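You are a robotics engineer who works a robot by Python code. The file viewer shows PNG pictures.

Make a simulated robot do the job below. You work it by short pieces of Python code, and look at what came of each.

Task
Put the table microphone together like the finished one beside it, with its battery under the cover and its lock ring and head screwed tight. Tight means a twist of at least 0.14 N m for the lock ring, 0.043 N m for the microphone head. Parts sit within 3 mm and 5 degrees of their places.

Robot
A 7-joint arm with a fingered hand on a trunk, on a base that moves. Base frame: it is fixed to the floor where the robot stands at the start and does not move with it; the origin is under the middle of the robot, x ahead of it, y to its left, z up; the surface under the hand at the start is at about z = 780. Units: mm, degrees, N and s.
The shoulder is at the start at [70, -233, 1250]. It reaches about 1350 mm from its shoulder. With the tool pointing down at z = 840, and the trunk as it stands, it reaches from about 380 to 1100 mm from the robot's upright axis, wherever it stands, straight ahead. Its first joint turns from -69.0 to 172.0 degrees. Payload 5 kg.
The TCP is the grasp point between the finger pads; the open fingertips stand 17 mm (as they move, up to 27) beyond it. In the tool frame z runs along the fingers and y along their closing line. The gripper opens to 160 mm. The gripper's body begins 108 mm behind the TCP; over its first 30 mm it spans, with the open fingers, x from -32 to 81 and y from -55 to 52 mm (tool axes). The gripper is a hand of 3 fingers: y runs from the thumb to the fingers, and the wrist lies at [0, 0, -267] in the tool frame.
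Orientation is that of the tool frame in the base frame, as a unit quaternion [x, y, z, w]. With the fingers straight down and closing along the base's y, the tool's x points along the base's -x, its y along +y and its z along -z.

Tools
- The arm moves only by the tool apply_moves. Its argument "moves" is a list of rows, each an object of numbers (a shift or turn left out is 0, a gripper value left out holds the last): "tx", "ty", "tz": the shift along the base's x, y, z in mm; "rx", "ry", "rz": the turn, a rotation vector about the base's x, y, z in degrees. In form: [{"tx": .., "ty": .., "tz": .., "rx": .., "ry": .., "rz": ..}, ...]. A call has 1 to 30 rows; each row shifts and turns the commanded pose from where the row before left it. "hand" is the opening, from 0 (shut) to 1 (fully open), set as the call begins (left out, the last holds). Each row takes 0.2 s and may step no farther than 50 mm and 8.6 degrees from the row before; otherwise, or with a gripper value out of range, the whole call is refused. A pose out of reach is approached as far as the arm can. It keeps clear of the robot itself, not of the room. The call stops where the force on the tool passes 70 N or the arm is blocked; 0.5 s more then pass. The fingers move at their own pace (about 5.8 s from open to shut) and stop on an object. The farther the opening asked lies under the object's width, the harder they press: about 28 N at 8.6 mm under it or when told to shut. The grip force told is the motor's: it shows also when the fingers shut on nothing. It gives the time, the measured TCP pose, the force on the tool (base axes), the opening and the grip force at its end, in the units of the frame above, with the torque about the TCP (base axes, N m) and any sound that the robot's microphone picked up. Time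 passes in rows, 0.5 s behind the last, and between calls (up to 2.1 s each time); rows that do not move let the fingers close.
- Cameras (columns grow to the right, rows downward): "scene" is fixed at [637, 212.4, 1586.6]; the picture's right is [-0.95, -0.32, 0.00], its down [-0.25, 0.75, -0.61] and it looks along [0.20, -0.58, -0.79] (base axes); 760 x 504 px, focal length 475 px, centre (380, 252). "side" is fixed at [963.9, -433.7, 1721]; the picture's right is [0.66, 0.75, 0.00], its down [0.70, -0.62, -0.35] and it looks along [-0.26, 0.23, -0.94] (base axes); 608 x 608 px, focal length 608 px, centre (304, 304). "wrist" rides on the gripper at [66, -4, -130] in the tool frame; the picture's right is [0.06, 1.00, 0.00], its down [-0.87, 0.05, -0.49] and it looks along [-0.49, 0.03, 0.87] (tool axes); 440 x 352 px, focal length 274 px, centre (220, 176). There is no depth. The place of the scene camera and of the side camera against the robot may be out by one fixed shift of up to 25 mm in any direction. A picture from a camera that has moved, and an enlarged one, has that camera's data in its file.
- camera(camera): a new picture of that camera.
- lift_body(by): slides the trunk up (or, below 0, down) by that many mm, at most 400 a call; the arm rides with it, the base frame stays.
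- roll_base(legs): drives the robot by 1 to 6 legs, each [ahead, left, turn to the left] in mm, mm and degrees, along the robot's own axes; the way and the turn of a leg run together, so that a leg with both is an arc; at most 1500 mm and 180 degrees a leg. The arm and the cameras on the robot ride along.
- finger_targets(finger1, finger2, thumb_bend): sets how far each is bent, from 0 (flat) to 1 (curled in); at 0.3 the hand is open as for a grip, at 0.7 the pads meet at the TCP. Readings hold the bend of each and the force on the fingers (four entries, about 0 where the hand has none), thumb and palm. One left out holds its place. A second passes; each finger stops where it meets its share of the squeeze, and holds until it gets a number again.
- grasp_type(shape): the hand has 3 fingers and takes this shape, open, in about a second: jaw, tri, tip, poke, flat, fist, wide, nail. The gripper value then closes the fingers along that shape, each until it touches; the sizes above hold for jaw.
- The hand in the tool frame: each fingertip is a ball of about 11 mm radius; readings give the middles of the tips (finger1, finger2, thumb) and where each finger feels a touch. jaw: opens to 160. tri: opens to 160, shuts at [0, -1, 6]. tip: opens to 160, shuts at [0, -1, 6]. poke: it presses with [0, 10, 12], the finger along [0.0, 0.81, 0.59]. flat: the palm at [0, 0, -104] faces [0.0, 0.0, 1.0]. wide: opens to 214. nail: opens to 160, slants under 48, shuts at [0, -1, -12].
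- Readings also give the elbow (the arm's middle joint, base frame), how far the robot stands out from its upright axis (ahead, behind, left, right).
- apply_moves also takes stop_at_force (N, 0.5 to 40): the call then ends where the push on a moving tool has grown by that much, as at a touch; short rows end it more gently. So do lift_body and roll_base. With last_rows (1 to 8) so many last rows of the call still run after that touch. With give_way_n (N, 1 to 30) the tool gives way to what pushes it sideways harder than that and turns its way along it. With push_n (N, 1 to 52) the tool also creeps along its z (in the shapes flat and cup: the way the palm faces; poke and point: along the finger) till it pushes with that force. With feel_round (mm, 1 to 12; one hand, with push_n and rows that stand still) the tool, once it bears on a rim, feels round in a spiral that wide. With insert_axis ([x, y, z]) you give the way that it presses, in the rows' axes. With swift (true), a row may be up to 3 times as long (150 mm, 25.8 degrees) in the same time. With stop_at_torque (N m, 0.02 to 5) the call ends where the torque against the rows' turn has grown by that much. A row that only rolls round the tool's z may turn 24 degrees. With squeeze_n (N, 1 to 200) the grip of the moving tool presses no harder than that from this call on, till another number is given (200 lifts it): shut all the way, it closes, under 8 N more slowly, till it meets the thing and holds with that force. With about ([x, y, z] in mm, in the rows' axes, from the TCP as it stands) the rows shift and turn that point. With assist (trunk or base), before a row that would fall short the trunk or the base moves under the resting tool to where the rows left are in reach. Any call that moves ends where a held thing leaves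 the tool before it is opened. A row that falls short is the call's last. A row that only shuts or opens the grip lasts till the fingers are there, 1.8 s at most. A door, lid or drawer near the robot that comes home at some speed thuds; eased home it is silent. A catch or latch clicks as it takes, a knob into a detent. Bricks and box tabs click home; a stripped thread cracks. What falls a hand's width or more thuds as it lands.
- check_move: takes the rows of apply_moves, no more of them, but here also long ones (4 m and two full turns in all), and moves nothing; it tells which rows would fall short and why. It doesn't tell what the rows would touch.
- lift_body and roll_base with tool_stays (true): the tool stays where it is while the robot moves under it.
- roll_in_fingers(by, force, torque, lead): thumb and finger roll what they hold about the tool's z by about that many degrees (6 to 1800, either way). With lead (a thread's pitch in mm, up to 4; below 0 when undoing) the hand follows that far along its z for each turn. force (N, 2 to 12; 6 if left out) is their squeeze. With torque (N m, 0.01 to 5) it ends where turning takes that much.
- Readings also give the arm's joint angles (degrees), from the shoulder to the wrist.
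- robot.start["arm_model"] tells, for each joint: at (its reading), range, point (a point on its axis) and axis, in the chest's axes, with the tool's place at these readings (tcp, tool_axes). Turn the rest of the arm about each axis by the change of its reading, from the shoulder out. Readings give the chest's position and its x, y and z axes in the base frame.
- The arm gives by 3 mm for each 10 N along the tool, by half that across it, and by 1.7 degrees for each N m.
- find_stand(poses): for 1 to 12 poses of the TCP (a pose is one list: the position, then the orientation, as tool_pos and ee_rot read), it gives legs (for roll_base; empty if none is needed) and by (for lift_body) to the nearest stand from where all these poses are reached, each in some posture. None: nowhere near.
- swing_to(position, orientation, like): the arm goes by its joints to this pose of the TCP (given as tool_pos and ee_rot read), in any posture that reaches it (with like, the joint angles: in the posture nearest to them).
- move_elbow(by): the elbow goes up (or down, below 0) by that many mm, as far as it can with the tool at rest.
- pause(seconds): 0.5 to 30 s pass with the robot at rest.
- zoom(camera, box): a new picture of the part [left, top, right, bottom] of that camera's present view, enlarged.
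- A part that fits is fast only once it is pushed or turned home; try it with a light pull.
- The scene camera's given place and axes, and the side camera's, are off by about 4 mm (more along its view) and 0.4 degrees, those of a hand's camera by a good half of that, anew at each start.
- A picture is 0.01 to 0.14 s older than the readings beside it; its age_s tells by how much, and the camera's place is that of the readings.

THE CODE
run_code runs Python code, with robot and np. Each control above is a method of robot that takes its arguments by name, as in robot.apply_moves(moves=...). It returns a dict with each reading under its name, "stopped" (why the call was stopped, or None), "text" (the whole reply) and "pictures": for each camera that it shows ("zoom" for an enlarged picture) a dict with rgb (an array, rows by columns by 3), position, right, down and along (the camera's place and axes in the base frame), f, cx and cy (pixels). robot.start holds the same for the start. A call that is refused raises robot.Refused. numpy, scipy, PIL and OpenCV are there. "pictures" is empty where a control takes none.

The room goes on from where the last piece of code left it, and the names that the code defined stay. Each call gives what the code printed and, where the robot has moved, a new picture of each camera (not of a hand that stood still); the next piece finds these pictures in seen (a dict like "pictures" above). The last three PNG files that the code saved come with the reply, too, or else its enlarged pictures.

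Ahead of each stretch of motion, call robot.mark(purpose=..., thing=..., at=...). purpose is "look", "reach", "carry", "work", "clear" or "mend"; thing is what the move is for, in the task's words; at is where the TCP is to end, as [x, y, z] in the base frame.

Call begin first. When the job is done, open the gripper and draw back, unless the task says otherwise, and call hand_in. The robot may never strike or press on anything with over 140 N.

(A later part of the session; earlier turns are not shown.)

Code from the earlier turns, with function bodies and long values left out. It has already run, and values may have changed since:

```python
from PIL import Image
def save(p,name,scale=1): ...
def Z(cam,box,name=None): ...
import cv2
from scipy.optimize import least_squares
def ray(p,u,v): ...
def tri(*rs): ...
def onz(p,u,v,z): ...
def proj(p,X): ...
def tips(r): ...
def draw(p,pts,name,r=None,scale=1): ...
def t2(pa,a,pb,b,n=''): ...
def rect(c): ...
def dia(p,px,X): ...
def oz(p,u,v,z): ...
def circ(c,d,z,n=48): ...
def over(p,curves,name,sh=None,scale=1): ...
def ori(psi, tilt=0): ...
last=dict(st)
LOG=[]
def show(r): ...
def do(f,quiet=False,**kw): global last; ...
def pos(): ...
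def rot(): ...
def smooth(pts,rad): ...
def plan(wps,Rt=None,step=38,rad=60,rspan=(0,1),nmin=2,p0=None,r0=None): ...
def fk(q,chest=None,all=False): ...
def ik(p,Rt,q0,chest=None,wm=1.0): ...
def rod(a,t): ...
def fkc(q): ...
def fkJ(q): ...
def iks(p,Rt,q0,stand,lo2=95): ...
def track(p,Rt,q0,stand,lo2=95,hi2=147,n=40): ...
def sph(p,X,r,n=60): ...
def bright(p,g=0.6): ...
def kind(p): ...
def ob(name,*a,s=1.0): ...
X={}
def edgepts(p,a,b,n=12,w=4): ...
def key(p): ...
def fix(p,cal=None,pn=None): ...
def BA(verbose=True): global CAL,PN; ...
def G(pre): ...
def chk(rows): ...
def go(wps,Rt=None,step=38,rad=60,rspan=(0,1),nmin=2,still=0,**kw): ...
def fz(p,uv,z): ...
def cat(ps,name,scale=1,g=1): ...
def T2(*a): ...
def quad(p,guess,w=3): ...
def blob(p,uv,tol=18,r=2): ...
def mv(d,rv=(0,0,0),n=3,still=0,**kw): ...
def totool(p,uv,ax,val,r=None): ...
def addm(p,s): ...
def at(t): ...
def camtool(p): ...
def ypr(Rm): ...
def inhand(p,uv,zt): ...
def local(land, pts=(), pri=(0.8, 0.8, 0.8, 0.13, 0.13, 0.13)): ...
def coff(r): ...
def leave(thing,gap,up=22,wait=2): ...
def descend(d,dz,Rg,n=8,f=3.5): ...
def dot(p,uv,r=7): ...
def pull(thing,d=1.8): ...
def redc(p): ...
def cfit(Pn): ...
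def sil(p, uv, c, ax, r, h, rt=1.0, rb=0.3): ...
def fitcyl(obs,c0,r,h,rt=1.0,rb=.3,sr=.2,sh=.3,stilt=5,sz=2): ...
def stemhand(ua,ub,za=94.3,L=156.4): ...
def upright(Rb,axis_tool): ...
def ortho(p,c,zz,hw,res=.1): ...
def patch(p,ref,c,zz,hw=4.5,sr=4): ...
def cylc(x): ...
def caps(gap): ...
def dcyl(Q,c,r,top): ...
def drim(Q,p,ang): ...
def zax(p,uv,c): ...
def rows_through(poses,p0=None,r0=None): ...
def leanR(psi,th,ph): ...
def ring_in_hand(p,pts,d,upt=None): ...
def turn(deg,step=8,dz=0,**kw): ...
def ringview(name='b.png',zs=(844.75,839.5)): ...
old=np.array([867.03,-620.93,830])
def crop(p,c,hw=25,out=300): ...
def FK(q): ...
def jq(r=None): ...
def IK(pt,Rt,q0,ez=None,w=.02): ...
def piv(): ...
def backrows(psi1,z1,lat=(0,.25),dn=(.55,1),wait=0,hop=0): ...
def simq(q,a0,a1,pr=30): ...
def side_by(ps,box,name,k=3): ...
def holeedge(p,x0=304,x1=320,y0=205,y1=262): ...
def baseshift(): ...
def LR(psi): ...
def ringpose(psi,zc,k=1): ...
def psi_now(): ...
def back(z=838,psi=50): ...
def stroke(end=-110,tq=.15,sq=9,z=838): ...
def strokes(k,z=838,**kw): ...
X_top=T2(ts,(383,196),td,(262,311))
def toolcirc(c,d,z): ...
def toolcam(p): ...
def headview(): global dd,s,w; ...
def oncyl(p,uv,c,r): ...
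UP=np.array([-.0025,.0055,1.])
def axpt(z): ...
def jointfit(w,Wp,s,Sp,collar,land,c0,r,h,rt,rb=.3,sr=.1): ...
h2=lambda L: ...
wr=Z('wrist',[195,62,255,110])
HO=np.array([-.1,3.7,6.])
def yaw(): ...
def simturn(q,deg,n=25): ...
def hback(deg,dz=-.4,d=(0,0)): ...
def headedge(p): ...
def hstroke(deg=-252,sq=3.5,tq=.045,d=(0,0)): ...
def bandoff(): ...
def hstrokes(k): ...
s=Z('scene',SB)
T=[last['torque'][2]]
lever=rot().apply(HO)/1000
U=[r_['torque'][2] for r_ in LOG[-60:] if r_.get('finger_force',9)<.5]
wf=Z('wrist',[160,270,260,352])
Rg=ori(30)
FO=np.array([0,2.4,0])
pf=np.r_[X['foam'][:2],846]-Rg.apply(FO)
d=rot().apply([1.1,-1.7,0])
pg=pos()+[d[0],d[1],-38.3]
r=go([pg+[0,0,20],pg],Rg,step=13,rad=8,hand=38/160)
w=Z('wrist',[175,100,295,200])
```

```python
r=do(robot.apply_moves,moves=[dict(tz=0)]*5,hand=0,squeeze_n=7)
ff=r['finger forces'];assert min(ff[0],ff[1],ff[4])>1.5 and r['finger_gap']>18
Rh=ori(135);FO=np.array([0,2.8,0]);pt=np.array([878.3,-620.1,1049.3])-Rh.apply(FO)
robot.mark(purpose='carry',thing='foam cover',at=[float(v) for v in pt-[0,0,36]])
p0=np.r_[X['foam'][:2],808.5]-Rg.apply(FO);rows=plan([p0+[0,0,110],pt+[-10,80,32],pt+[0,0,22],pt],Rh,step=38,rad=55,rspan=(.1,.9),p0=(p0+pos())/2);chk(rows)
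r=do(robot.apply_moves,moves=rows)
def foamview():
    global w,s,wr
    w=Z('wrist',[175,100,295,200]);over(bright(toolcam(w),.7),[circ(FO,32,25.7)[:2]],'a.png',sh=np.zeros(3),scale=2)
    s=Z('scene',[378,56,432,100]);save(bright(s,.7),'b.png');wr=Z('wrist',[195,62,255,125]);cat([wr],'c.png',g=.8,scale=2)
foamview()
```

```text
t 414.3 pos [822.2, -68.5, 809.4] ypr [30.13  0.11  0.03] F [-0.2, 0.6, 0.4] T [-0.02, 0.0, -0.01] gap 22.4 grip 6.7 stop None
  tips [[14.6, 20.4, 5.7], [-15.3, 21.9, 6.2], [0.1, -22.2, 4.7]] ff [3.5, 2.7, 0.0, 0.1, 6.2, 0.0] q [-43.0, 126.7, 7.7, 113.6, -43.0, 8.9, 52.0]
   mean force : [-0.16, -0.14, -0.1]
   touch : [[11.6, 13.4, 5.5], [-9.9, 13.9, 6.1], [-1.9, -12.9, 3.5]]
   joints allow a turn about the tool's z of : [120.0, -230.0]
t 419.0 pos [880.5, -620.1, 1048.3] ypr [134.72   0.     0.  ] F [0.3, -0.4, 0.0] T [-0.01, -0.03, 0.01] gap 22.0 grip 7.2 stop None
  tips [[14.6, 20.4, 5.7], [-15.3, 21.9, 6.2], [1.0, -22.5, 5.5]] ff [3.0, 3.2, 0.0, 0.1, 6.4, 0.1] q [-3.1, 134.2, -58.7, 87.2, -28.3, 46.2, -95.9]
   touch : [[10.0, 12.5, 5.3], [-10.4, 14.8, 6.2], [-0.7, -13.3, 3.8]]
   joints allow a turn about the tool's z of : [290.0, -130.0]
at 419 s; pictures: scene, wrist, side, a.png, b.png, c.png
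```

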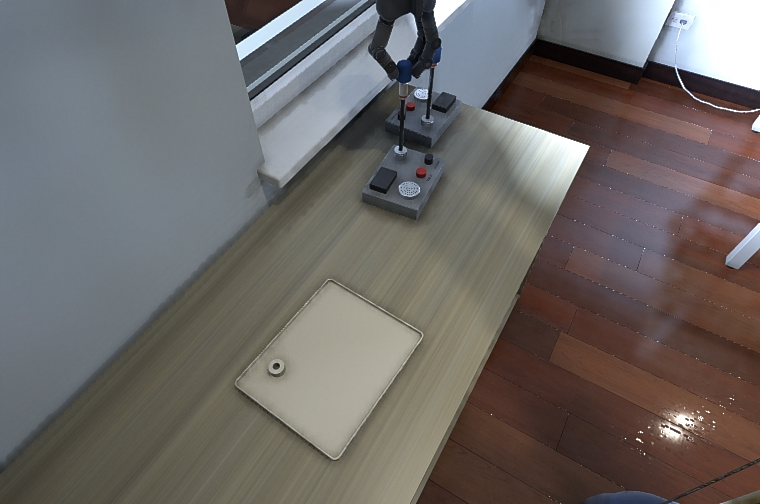

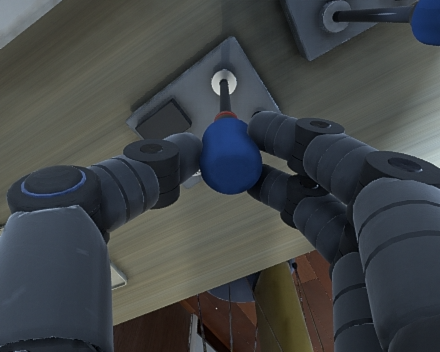

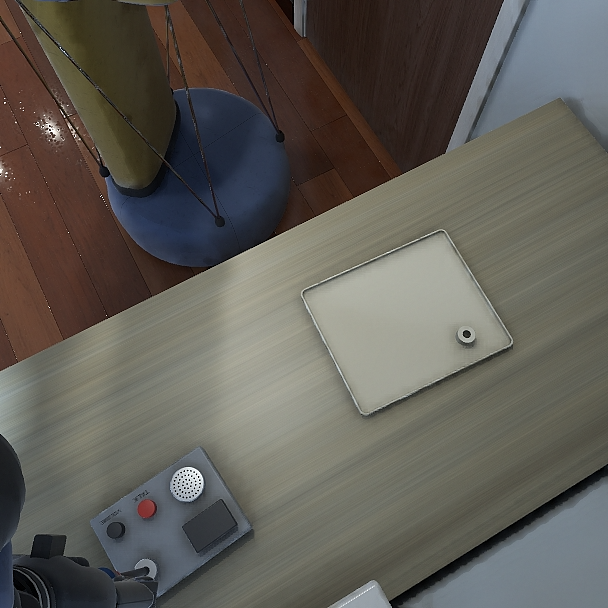

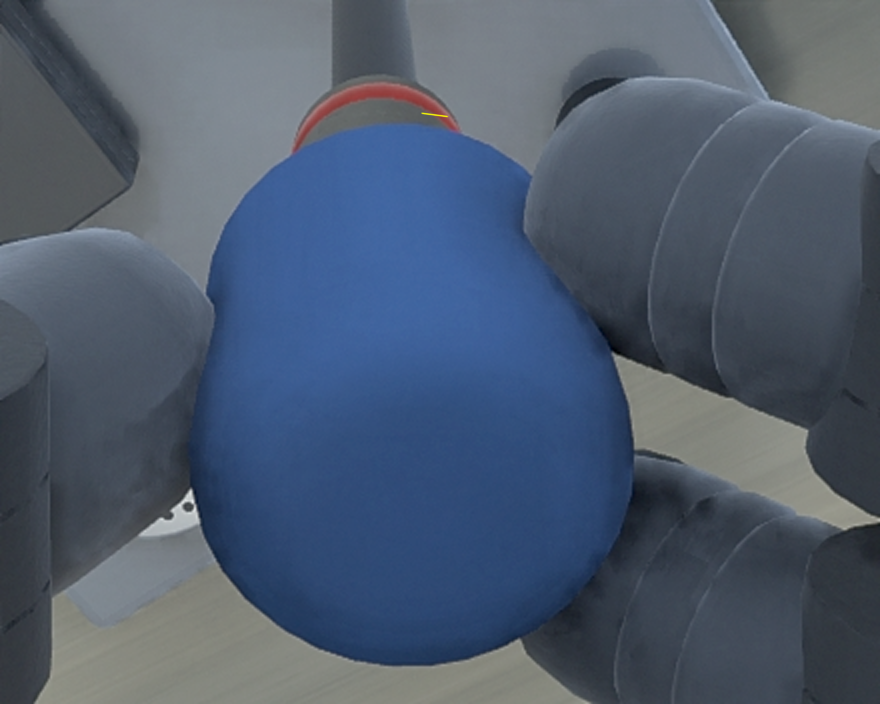

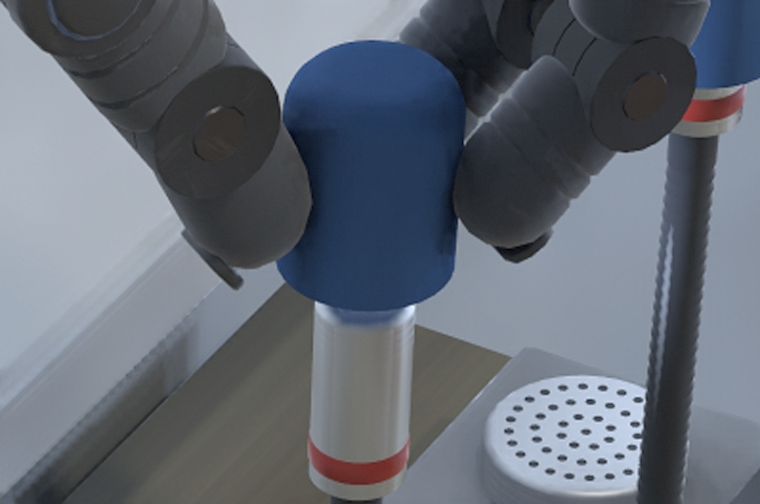

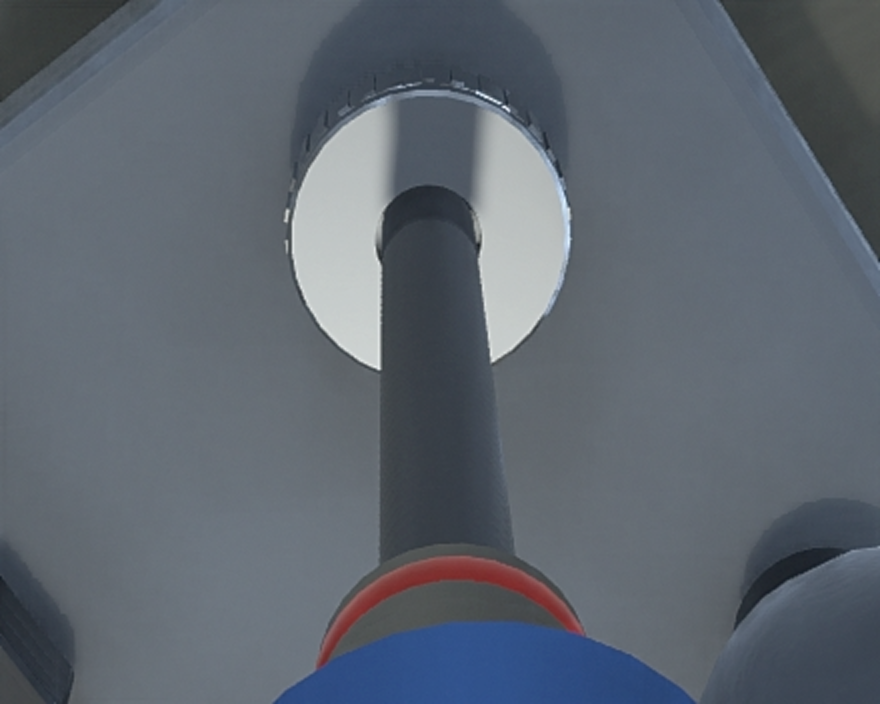

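```python
def jointfit2(w,Wp,s,Sp,wr,arc,hole,c0,r=16.05,h=35.8,rt=7):
    k=key(w);Fs=fix(s)
    def f(x):
        Fw=fix(w,pn={k:x[5:11]});Fr=fix(wr,pn={key(wr):x[5:11]});ax=np.r_[np.tan(np.radians(x[3:5])),1];ax/=np.linalg.norm(ax)
        res=[sil(Fw,uv,x[:3],ax,x[11],x[12],x[13],.3)/.12 for uv in Wp]+[sil(Fs,uv,x[:3],ax,x[11],x[12],x[13],.3)/.2 for uv in Sp]
        res+=[(np.linalg.norm((onz(Fr,uv[0],uv[1],984.7)-axpt(984.7))[:2])-9.1)/.15 for uv in arc]
        res+=list((onz(Fr,hole[0],hole[1],841.2)-axpt(841.2))[:2]/.5)
        return np.r_[res,x[5:11]/np.array([1.5,1.5,2,.2,.2,.2]),(x[11]-r)/.2,(x[12]-h)/1,(x[13]-rt)/1.5]
    x0=np.r_[c0,np.zeros(8),r,h,rt];so=least_squares(lambda y:f(x0+y-1),np.ones(14),diff_step=1e-2);x=x0+so.x-1
    print('bottom',x[:3],'off axis',(x[:3]-axpt(x[2]))[:2],'lean',x[3:5]-np.degrees(UP[:2]),'pn',x[5:11],'r,h,rt',x[11:],'\nres',so.fun);return x
FW=h2([(402,124),(320,141),(250,192),(215,258),(490,148),(190,460),(634,455),(412,665),(250,600),(575,597),(330,652),(500,649)])
fx=jointfit2(w,FW,s,[(375,40),(283,108),(466,110),(277,262),(455,262),(365,310),(305,295),(430,297),(305,64),(445,66)],wr,h2([(455,543),(400,554),(350,590),(325,635),(515,556),(565,597)]),(429/2,238/2),axpt(1028))
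fm=Z('scene',[412,38,456,74]);save(bright(fm,.7),'a.png')
```

```text
bottom [ 879.12 -622.56 1027.08] off axis [ 0.65 -1.69] lean [-1.19  0.06] pn [ 0.5   0.88 -1.61  0.09 -0.   -0.01] r,h,rt [16.04 35.91  7.69] 
res [ 0.59  0.37  0.38 -0.17 -1.3   0.52  0.06 -0.37 -0.79 -0.07  0.01  0.81  0.26 -0.01 -0.28 -0.53  0.11 -0.33  0.13  0.47 -0.11  0.13  0.07  0.14 -0.03 -0.72
  0.12 -0.2  -0.14  0.48  0.33  0.59 -0.8   0.47 -0.   -0.05 -0.06  0.11  0.46]
at 419 s; pictures: a.png
```

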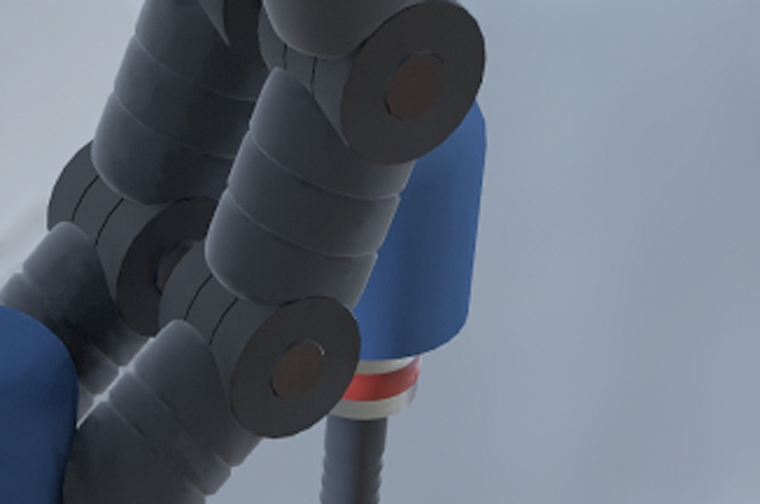

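```python
cf=np.array([850.2,-760.3]);o=fix(fm)['position'];dn=(o[:2]-cf)/np.linalg.norm(o[:2]-cf);print('finished foam',zax(fm,(366,360),cf+dn*16),'head',zax(fm,(358,418.5),cf+dn*9))
FB=np.array([0,2.8,25.7]);robot.mark(purpose='carry',thing='foam cover',at=[float(v) for v in pos()+[-.6,1.7,-27.6]])
rows=[dict(tx=-.45,ty=1.2,tz=-2,ry=.8),dict(tx=-.2,ty=.45,tz=-2,ry=.35)]+[dict(tz=-1.5)]*4+[dict(tz=-2)]*10
r=do(robot.apply_moves,moves=rows,about=[float(v) for v in rot().apply(FB)],stop_at_force=3)
def foamz():
    s=Z('scene',[378,62,432,106]);o=fix(s)['position'];dn=(o-X_top)[:2]/np.linalg.norm((o-X_top)[:2])
    a=s['rgb'][:,355:370].astype(float).mean(1);m=a[:,2]>1.7*a[:,0];ys=np.nonzero(m[100:])[0]+100
    y=ys[np.r_[np.nonzero(np.diff(ys)>1)[0],len(ys)-1][0]]+1;print('foam edge',y,zax(s,(362,y),X_top[:2]+dn*16));save(bright(s,.7),'b.png');return s
s=foamz()
```

```text
finished foam (np.float64(997.27), 0.14) head (np.float64(982.86), 0.26)
t 420.8 pos [880.5, -615.7, 1041.1] ypr [134.71  -1.03   0.8 ] F [0.4, -0.2, 0.8] T [-0.01, 0.01, -0.02] gap 21.9 grip 7.0 stop stopped in row 7: the force on the tool changed by as much as was asked; the commanded pose now lies on the row's line, as far along as the tool got
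  tips [[14.6, 20.4, 5.7], [-15.3, 21.9, 6.2], [-0.4, -22.8, 5.2]] ff [3.2, 3.6, 0.1, 0.0, 6.7, 0.1] q [-4.5, 133.7, -58.0, 86.7, -28.6, 47.0, -95.9]
   touch : [[11.2, 12.9, 5.6], [-10.8, 15.6, 5.6], [-2.0, -13.6, 3.6]]
   joints allow a turn about the tool's z of : [290.0, -130.0]
   stopped in row 7 : the force on the tool changed by as much as was asked; the commanded pose now lies on the row's line, as far along as the tool got
foam edge 286 (np.float64(1019.18), 0.04)
at 421 s; pictures: scene, wrist, side, b.png
```

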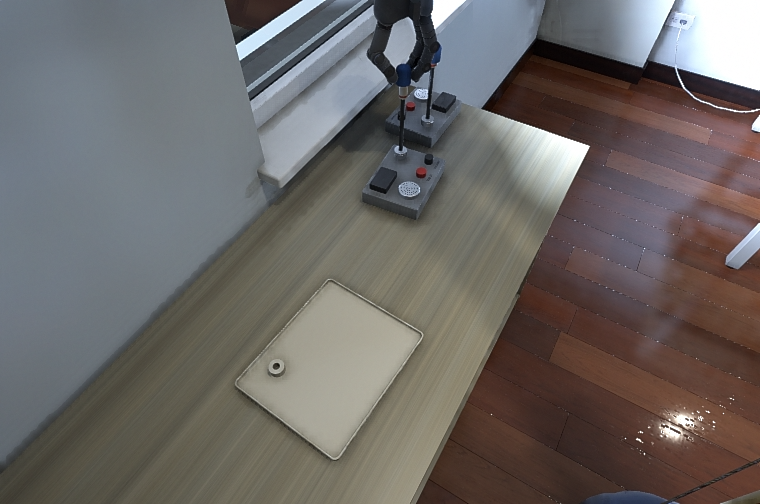

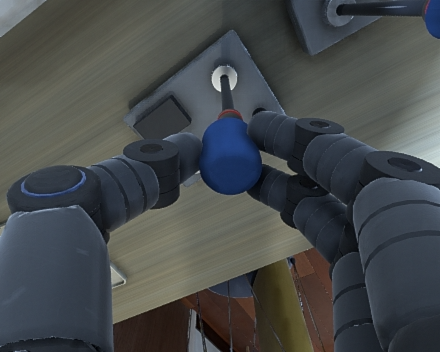

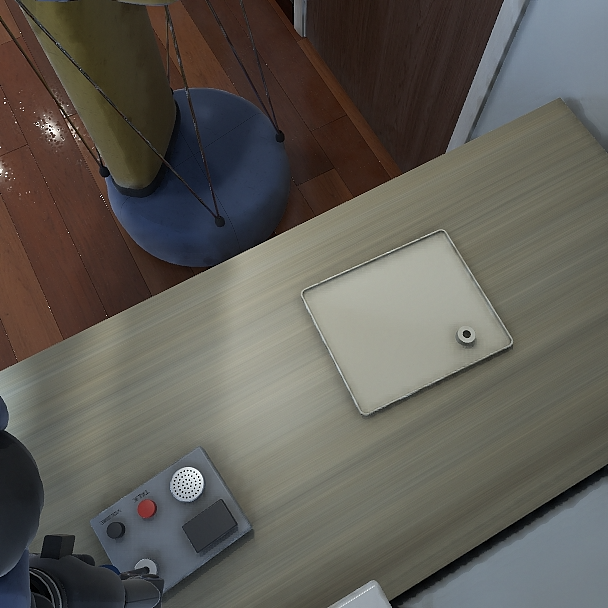

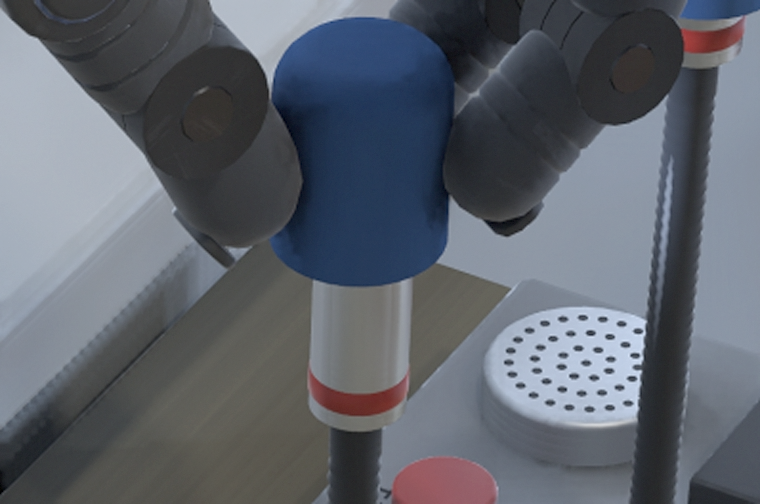

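```python
w=Z('wrist',[175,100,295,200]);cat([w],'a.png',g=.7,scale=2);wr=Z('wrist',[195,62,255,125]);cat([wr],'c.png',g=.7,scale=2)
```

```text
at 421 s; pictures: a.png, c.png
```

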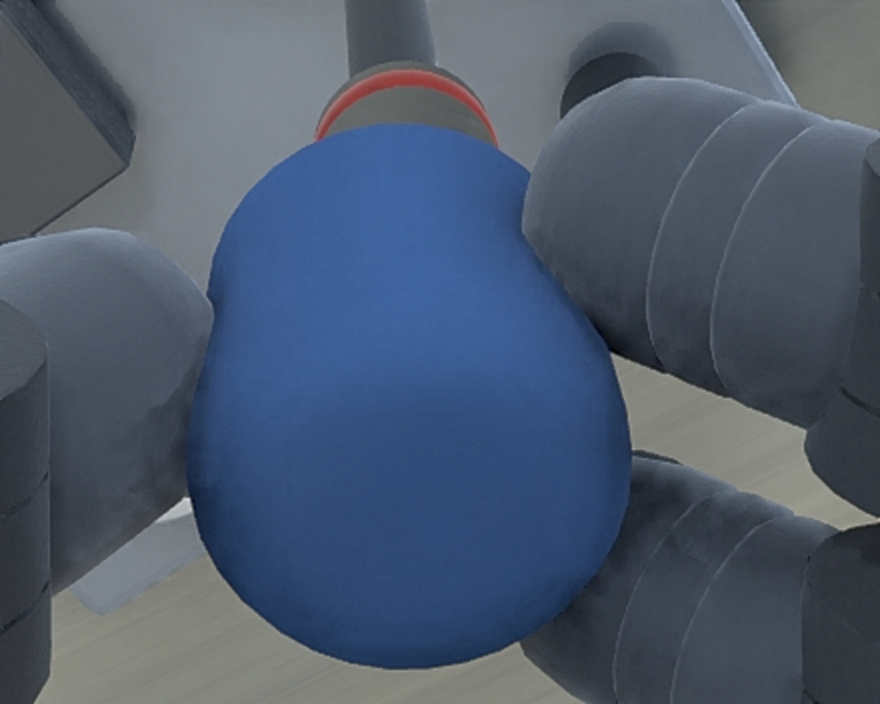

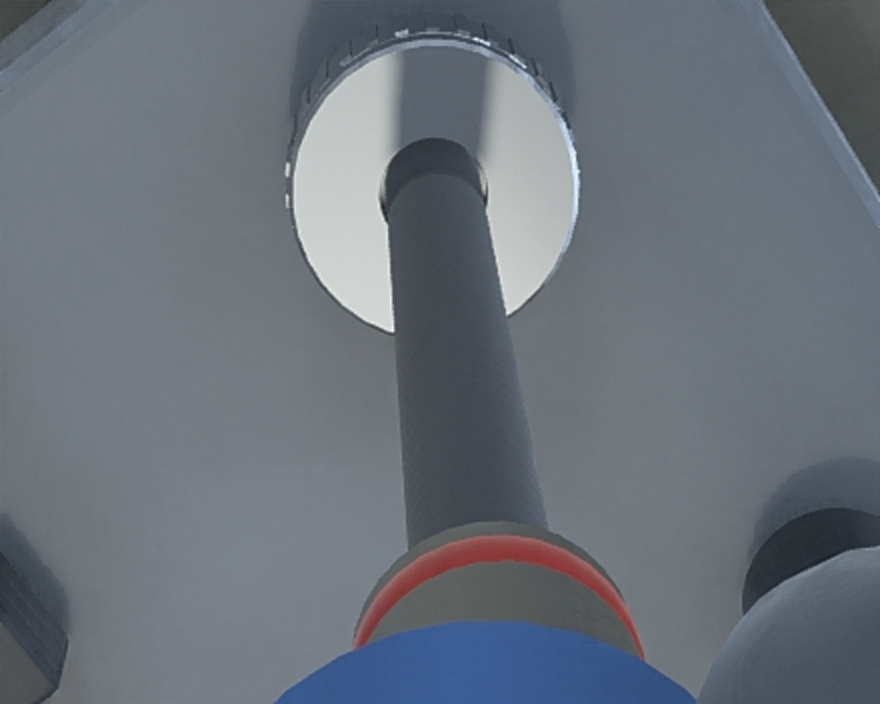

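```python
FW=h2([(402,124),(320,141),(250,192),(215,258),(490,148),(187,464),(632,460),(410,669),(247,604),(573,601),(328,656),(498,653)])
fx=jointfit2(w,FW,s,[(365,17),(272,85),(455,85),(271,238),(448,238),(360,286),(299,271),(423,273),(294,41),(434,42)],wr,h2([(497,521),(440,533),(385,575),(357,628),(560,535),(610,577)]),(434/2,192/2),axpt(1020))
```

```text
bottom [ 878.91 -618.69 1020.45] off axis [0.42 2.21] lean [0.43 0.17] pn [ 2.    1.51 -1.88  0.12  0.01 -0.05] r,h,rt [16.03 35.86  7.25] 
res [ 0.85  0.6   0.53 -0.07 -1.08  0.16 -0.51 -0.17 -0.56 -0.29  0.15  0.86  0.17  0.07 -0.04 -1.33  0.05 -0.49 -1.17  1.33  0.09 -0.13  0.2  -0.1  -0.85 -0.87
  0.25 -0.22  0.22  0.88  1.33  1.01 -0.94  0.62  0.06 -0.26 -0.09  0.06  0.16]
at 421 s; pictures: none, as the robot has not moved
```

```python
rows=[dict(tx=-.25,ty=-1.1,tz=.5),dict(tx=-.15,ty=-.8,tz=0)]+[dict(tz=-1)]*3+[dict(tz=-2)]*9
r=do(robot.apply_moves,moves=rows,stop_at_force=3.5)
s=foamz();w=Z('wrist',[175,100,295,200]);cat([w],'a.png',g=.7,scale=2)
```

```text
t 424.0 pos [879.6, -618.4, 1020.0] ypr [134.71  -1.03   0.8 ] F [-0.5, -0.5, 1.1] T [0.01, 0.0, 0.02] gap 21.9 grip 7.0 stop None
  tips [[14.6, 20.4, 5.7], [-15.3, 21.9, 6.2], [0.3, -22.7, 5.2]] ff [3.3, 3.7, 0.1, 0.0, 6.4, 0.1] q [-4.7, 132.3, -58.1, 86.8, -28.1, 45.5, -95.7]
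   touch : [[10.7, 12.7, 5.1], [-10.2, 15.0, 6.0], [-2.1, -12.7, 4.4]]
   joints allow a turn about the tool's z of : [290.0, -130.0]
   heard : snap
foam edge 383 (np.float64(999.41), 0.8)
at 424 s; pictures: scene, wrist, side, b.png, a.png
```

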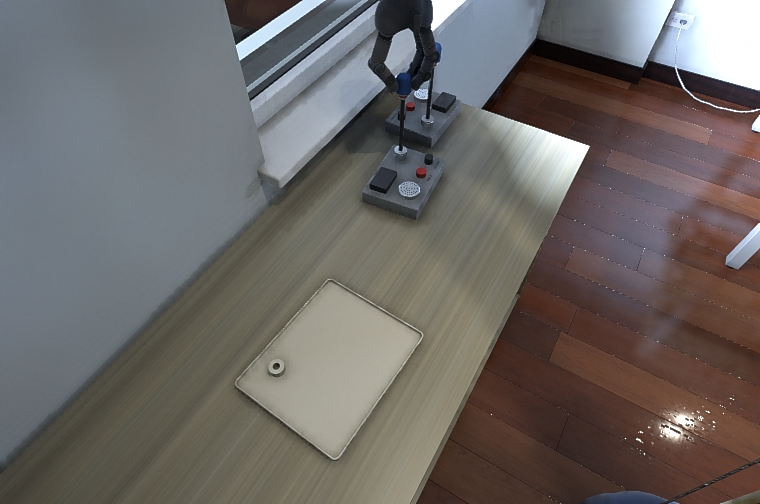

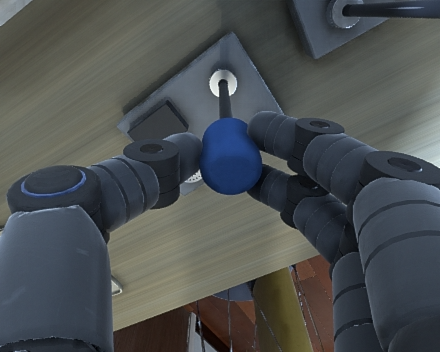

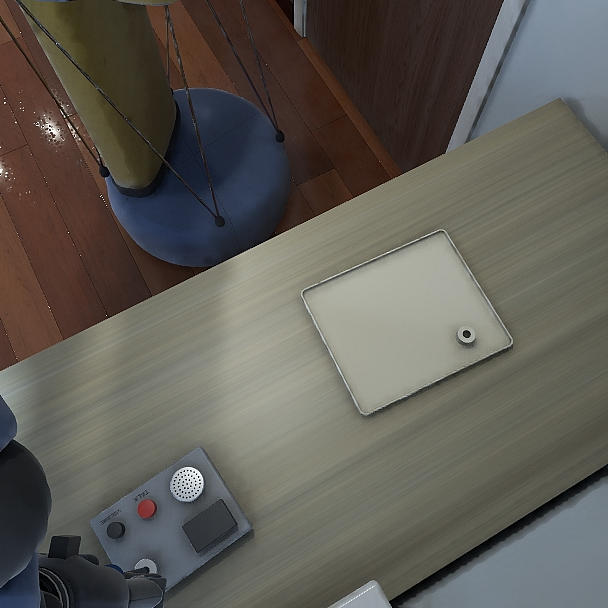

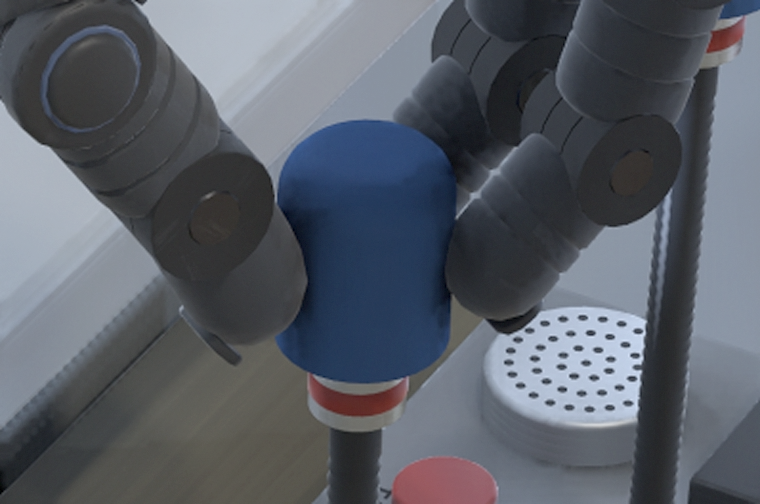

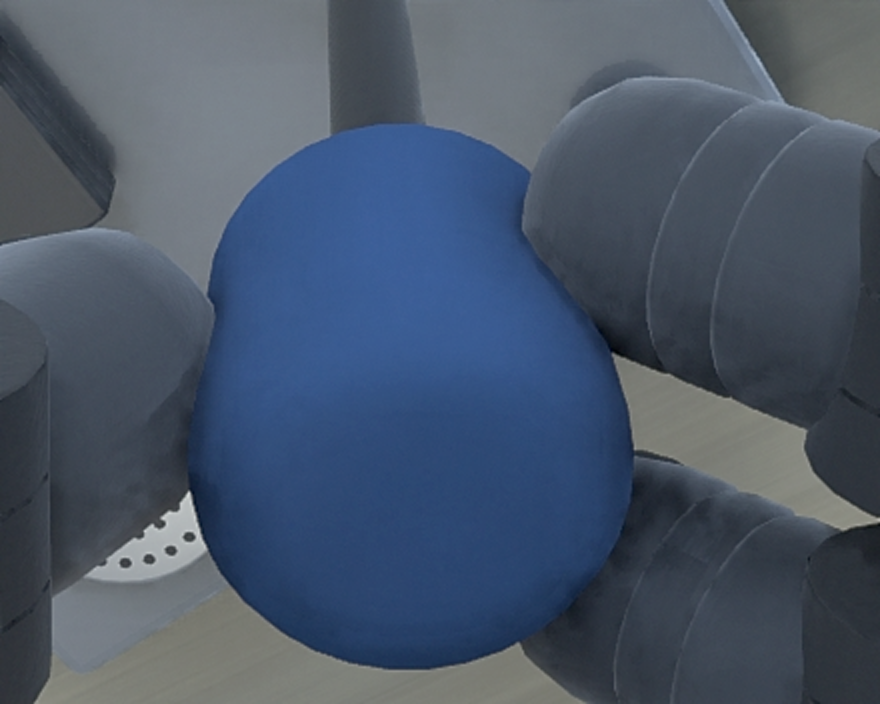

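```python
robot.mark(purpose='work',thing='foam cover',at=[float(v) for v in pos()+[0,0,-.5]])
r=do(robot.apply_moves,moves=[dict(tx=.2,tz=-1),dict(tx=.1,tz=-1)]+[dict(tz=0)]*3);f1_=r['mean force'][2];s=foamz()
up=float(np.clip((f1_+1.0)*.47,1,3.2));print(up)
r=do(robot.apply_moves,moves=[dict(tz=up/2)]*2+[dict(tz=0)]*4);s=foamz()
```

```text
t 425.1 pos [880.6, -617.9, 1020.3] ypr [134.71  -1.03   0.8 ] F [-0.4, -1.1, 3.3] T [-0.03, 0.01, -0.01] gap 21.9 grip 7.1 stop None
  tips [[14.6, 20.4, 5.7], [-15.3, 21.9, 6.2], [0.3, -22.7, 5.2]] ff [3.7, 4.0, 0.0, 0.1, 6.3, 0.0] q [-4.8, 132.2, -58.1, 86.7, -28.1, 45.5, -95.7]
   mean force : [-0.91, -0.66, 3.13]
   touch : [[10.2, 12.5, 6.3], [-10.4, 16.1, 6.0], [-2.1, -12.8, 3.7]]
   joints allow a turn about the tool's z of : [290.0, -130.0]
foam edge 385 (np.float64(998.99), 0.81)
1.9410999999999998
t 426.4 pos [880.5, -617.8, 1020.6] ypr [134.71  -1.03   0.8 ] F [-0.6, -1.5, 0.4] T [0.02, 0.01, 0.02] gap 22.0 grip 6.7 stop None
  tips [[14.6, 20.4, 5.7], [-15.3, 21.9, 6.2], [0.3, -22.7, 5.2]] ff [3.7, 3.8, 0.0, 0.1, 6.3, 0.1] q [-4.7, 132.3, -58.1, 86.8, -28.1, 45.5, -95.7]
   mean force : [-0.69, -0.83, 0.7]
   touch : [[10.4, 13.1, 5.3], [-10.3, 15.7, 5.8], [-2.7, -13.0, 3.4]]
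   joints allow a turn about the tool's z of : [290.0, -130.0]
foam edge 385 (np.float64(998.99), 0.81)
at 426 s; pictures: scene, wrist, side, b.png
```

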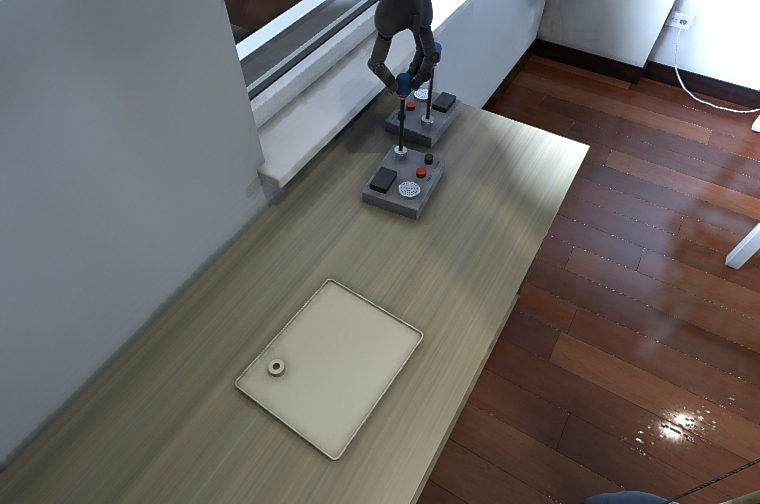

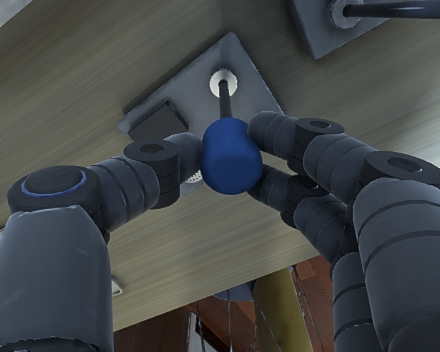

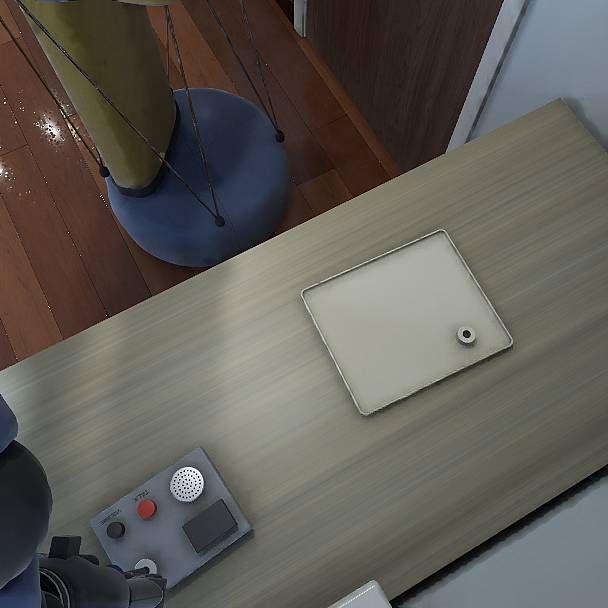

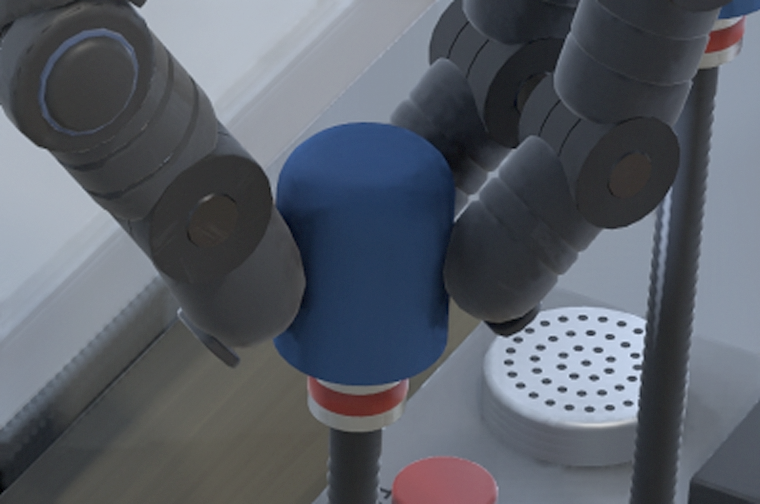

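```python
r=do(robot.apply_moves,moves=[dict(tz=1.3)]+[dict(tz=0)]*4);s=foamz()
```

```text
t 427.5 pos [880.3, -618.0, 1020.0] ypr [134.71  -1.03   0.8 ] F [-1.5, -1.8, -1.7] T [0.0, -0.01, 0.02] gap 21.7 grip 6.7 stop None
  tips [[15.0, 21.5, 7.3], [-15.3, 21.9, 6.2], [0.3, -22.7, 5.2]] ff [3.5, 3.7, 0.0, 0.1, 5.8, 0.1] q [-4.7, 132.4, -58.1, 86.9, -28.2, 45.5, -95.6]
   mean force : [-1.0, -0.91, -2.26]
   touch : [[11.6, 13.4, 5.9], [-9.6, 15.7, 5.6], [-2.5, -12.7, 4.1]]
   joints allow a turn about the tool's z of : [290.0, -130.0]
foam edge 385 (np.float64(998.99), 0.81)
at 428 s; pictures: scene, wrist, side, b.png
```

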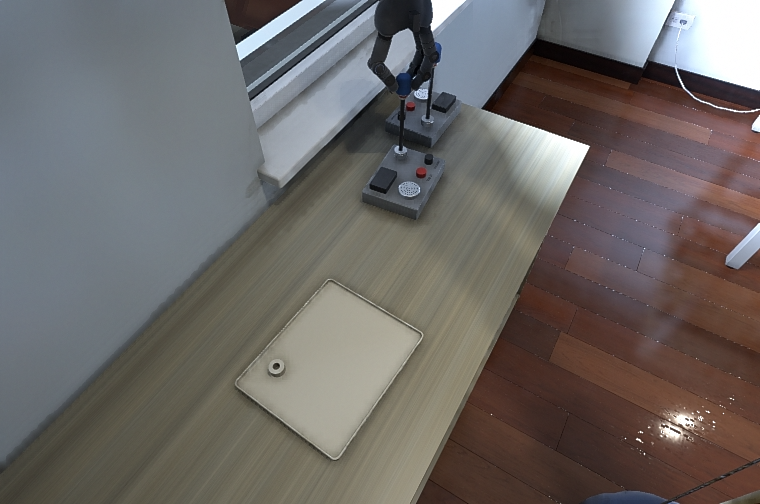

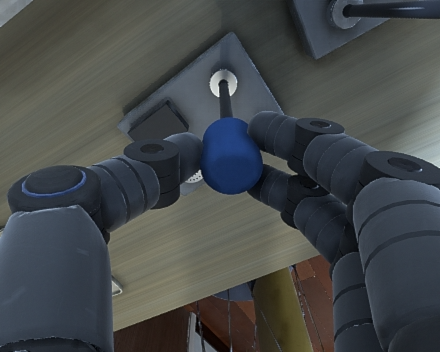

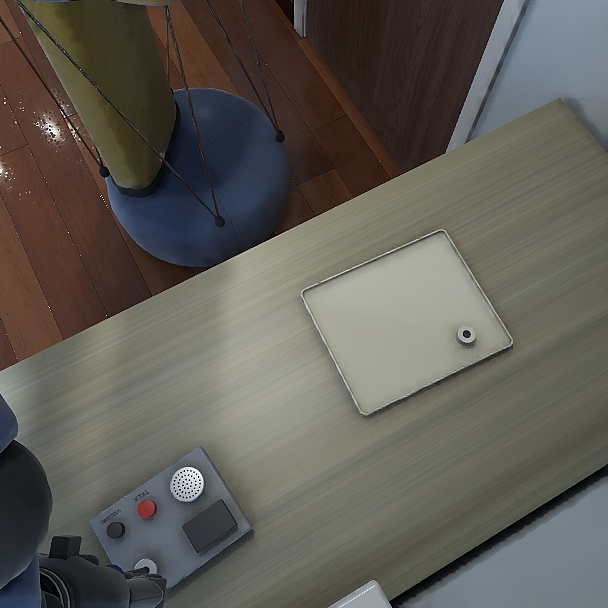

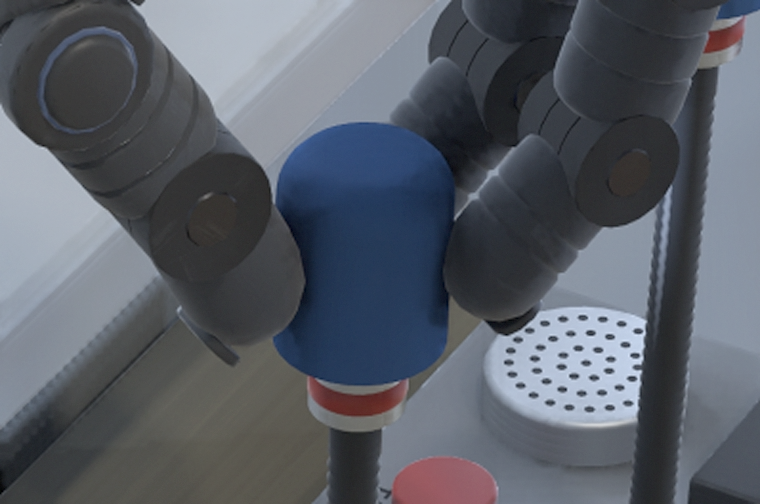

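```python
pe=np.array([690.,-640,1110]);robot.mark(purpose='clear',thing='foam cover',at=[float(v) for v in pe])
rows=[dict(tz=-1),dict(tz=0),dict(tz=0)]+plan([pos()+[0,0,80],pe],ori(110),step=32,rad=32,rspan=(.3,1));chk(rows)
r=do(robot.apply_moves,moves=rows,hand=70/160)
s=Z('scene',[300,30,540,228]);save(bright(s,.7),'a.png')
d=Z('side',[70,430,265,608]);save(bright(d,.7),'b.png')
s1=Z('scene',[375,36,465,106]);s2=Z('scene',[372,100,462,170]);cat([s1,s2],'c.png',g=.7);print(baseshift())
```

```text
t 431.8 pos [691.0, -642.2, 1111.8] ypr [110.2    0.07   0.09] F [-0.4, 0.1, -0.3] T [-0.01, 0.01, 0.02] gap 70.1 grip 0.1 stop None
  tips [[14.6, 46.5, 5.2], [-15.0, 45.3, 5.4], [0.4, -47.4, 5.1]] ff [0.0, 0.0, 0.1, 0.0, 0.0, 0.1] q [14.9, 147.3, -71.7, 105.7, -33.4, 41.7, -79.7]
   joints allow a turn about the tool's z of : [260.0, -90.0]
(array([0., 0.]), 0.99)
at 432 s; pictures: scene, wrist, side, a.png, b.png, c.png
```

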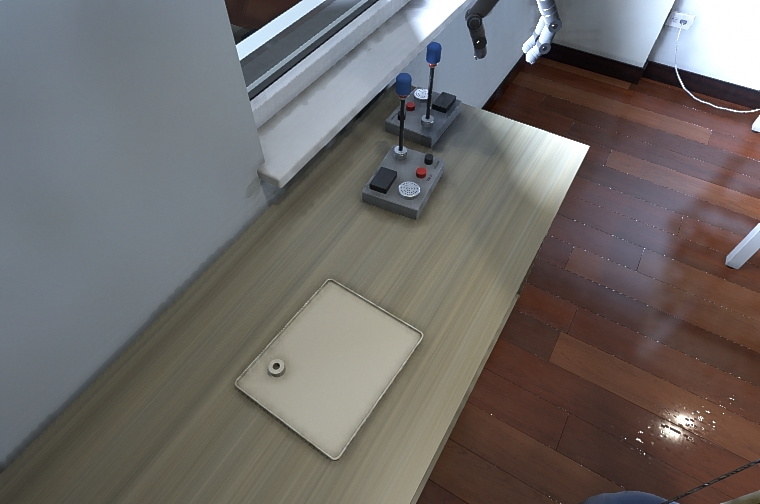

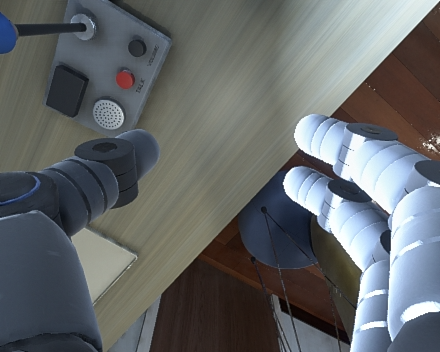

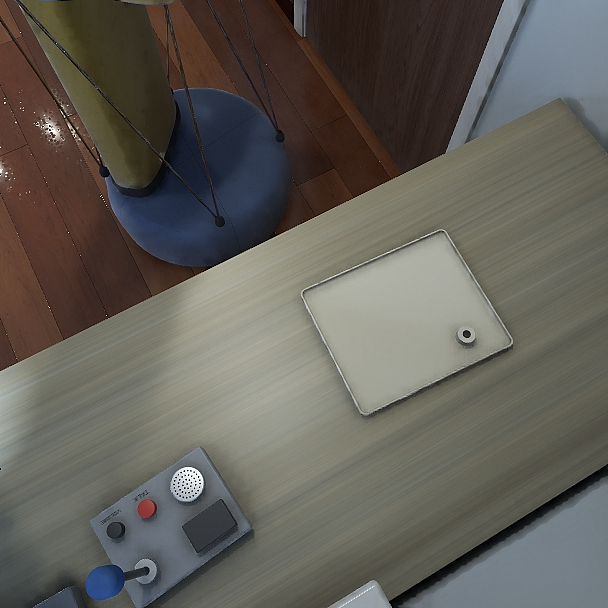

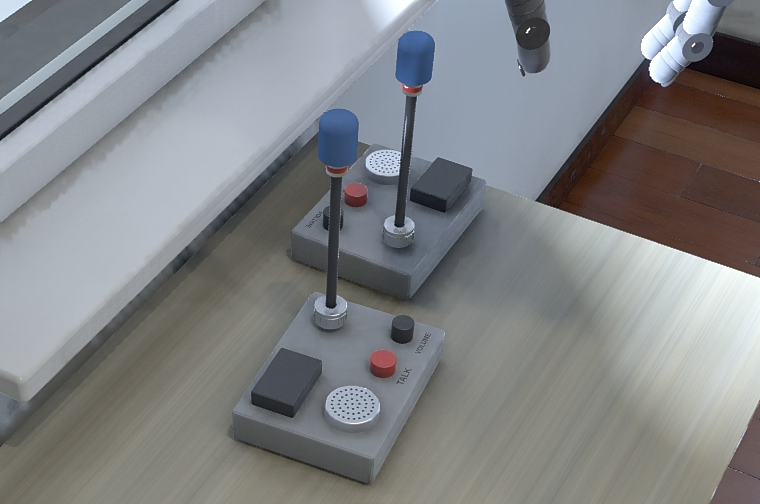

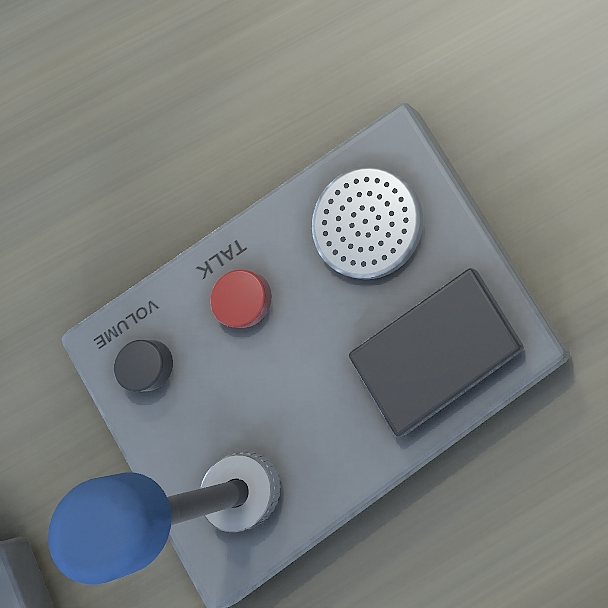

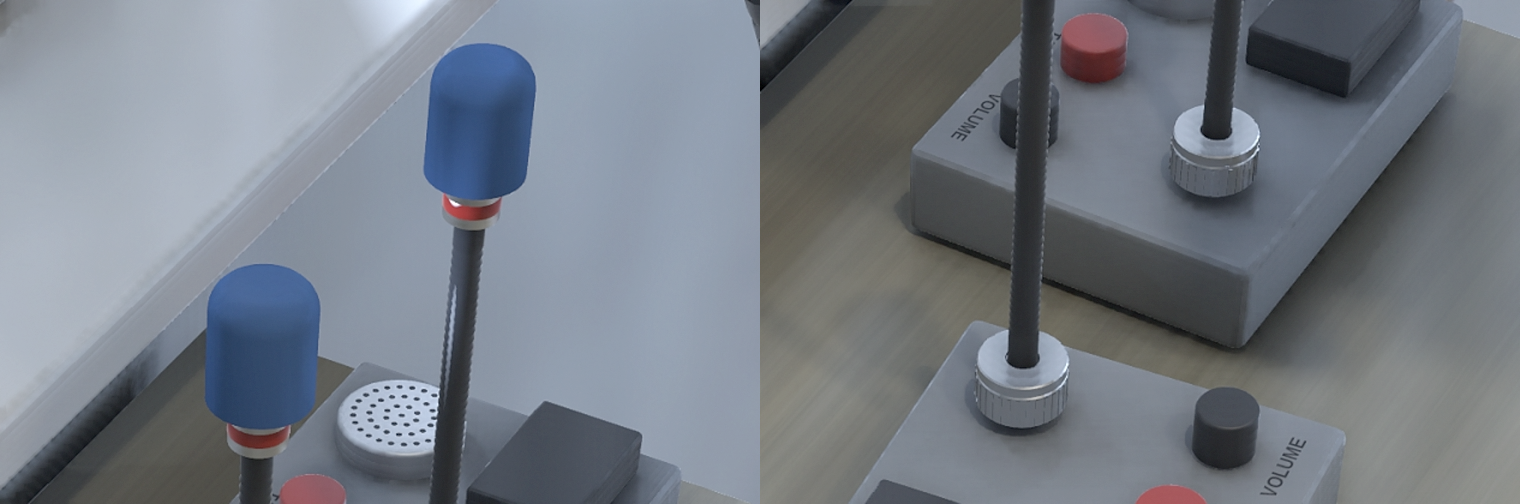

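```python
s=ringview('b.png');print('ring edge',holeedge(s))
S1=robot.camera(camera='scene')['pictures']['scene'];a=robot.start['pictures']['scene']
Image.fromarray(np.hstack([cv2.resize(bright(p,.8)['rgb'][20:480,220:490],None,fx=2,fy=2,interpolation=cv2.INTER_CUBIC) for p in (a,S1)])).save('a.png')
g=fz(d,(365,221),830);v0=(X['gtop']-old)[:2];v1=(g-X['socket'])[:2];print('grille',g,'moved',g-X['gtop'],'turn',np.degrees(np.arctan2(v1[1],v1[0])-np.arctan2(v0[1],v0[0])))
print([(r_['time_s'],r_['heard']) for r_ in LOG if 'heard' in r_], max(np.linalg.norm(r_['wrist_force']) for r_ in LOG if 'wrist_force' in r_))
```

```text
ring edge 240.23673184357543
grille [ 825.31 -514.95  830.  ] moved [ 5.48 -3.47  0.01] turn 3.2968971213162086
[(21.6, 'thud'), (46.3, 'snap'), (65.9, 'snap'), (101.6, 'snap'), (127.2, 'snap'), (152.7, 'snap'), (174.2, 'snap'), (424.0, 'snap')] 39.290329599024744
at 432 s; pictures: b.png, a.png
```

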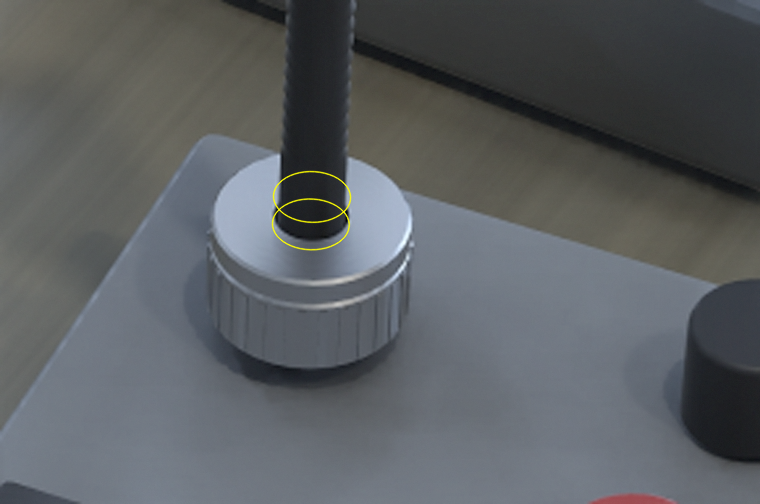

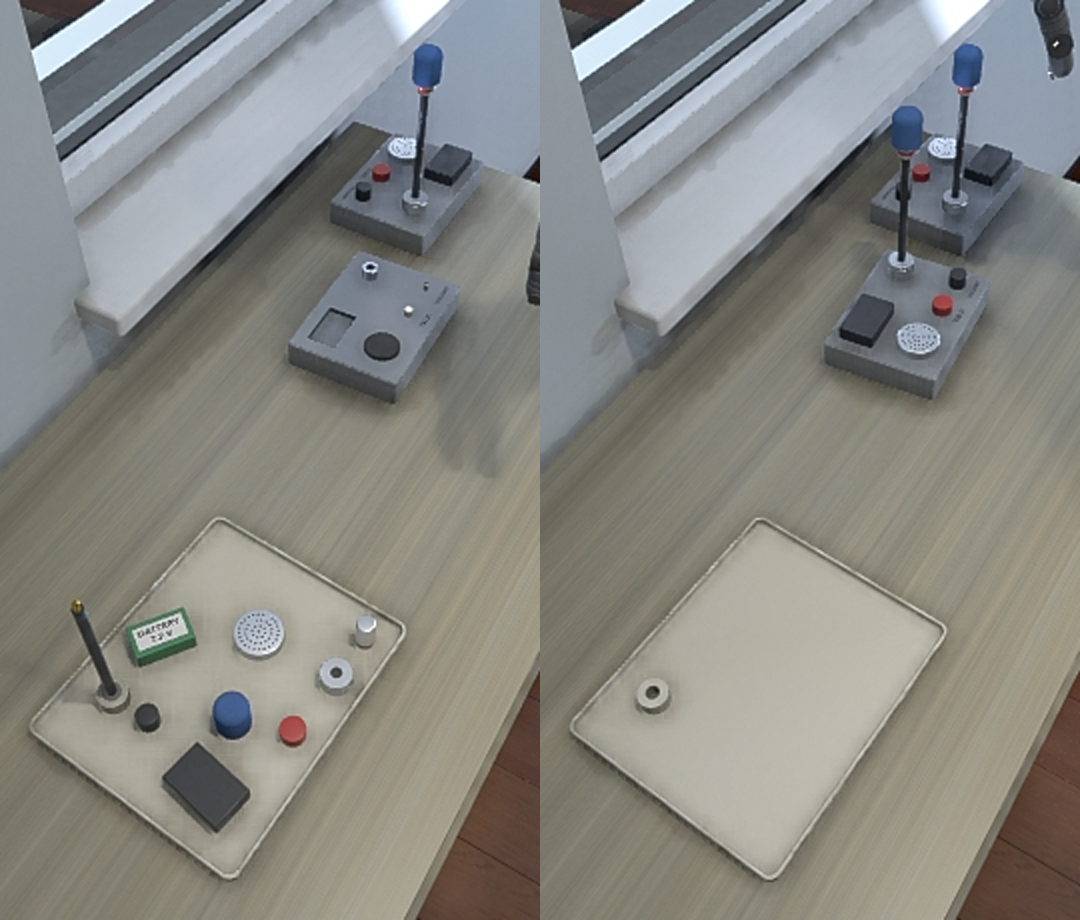

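Request:
hand_in()

```text
Handed in.
```

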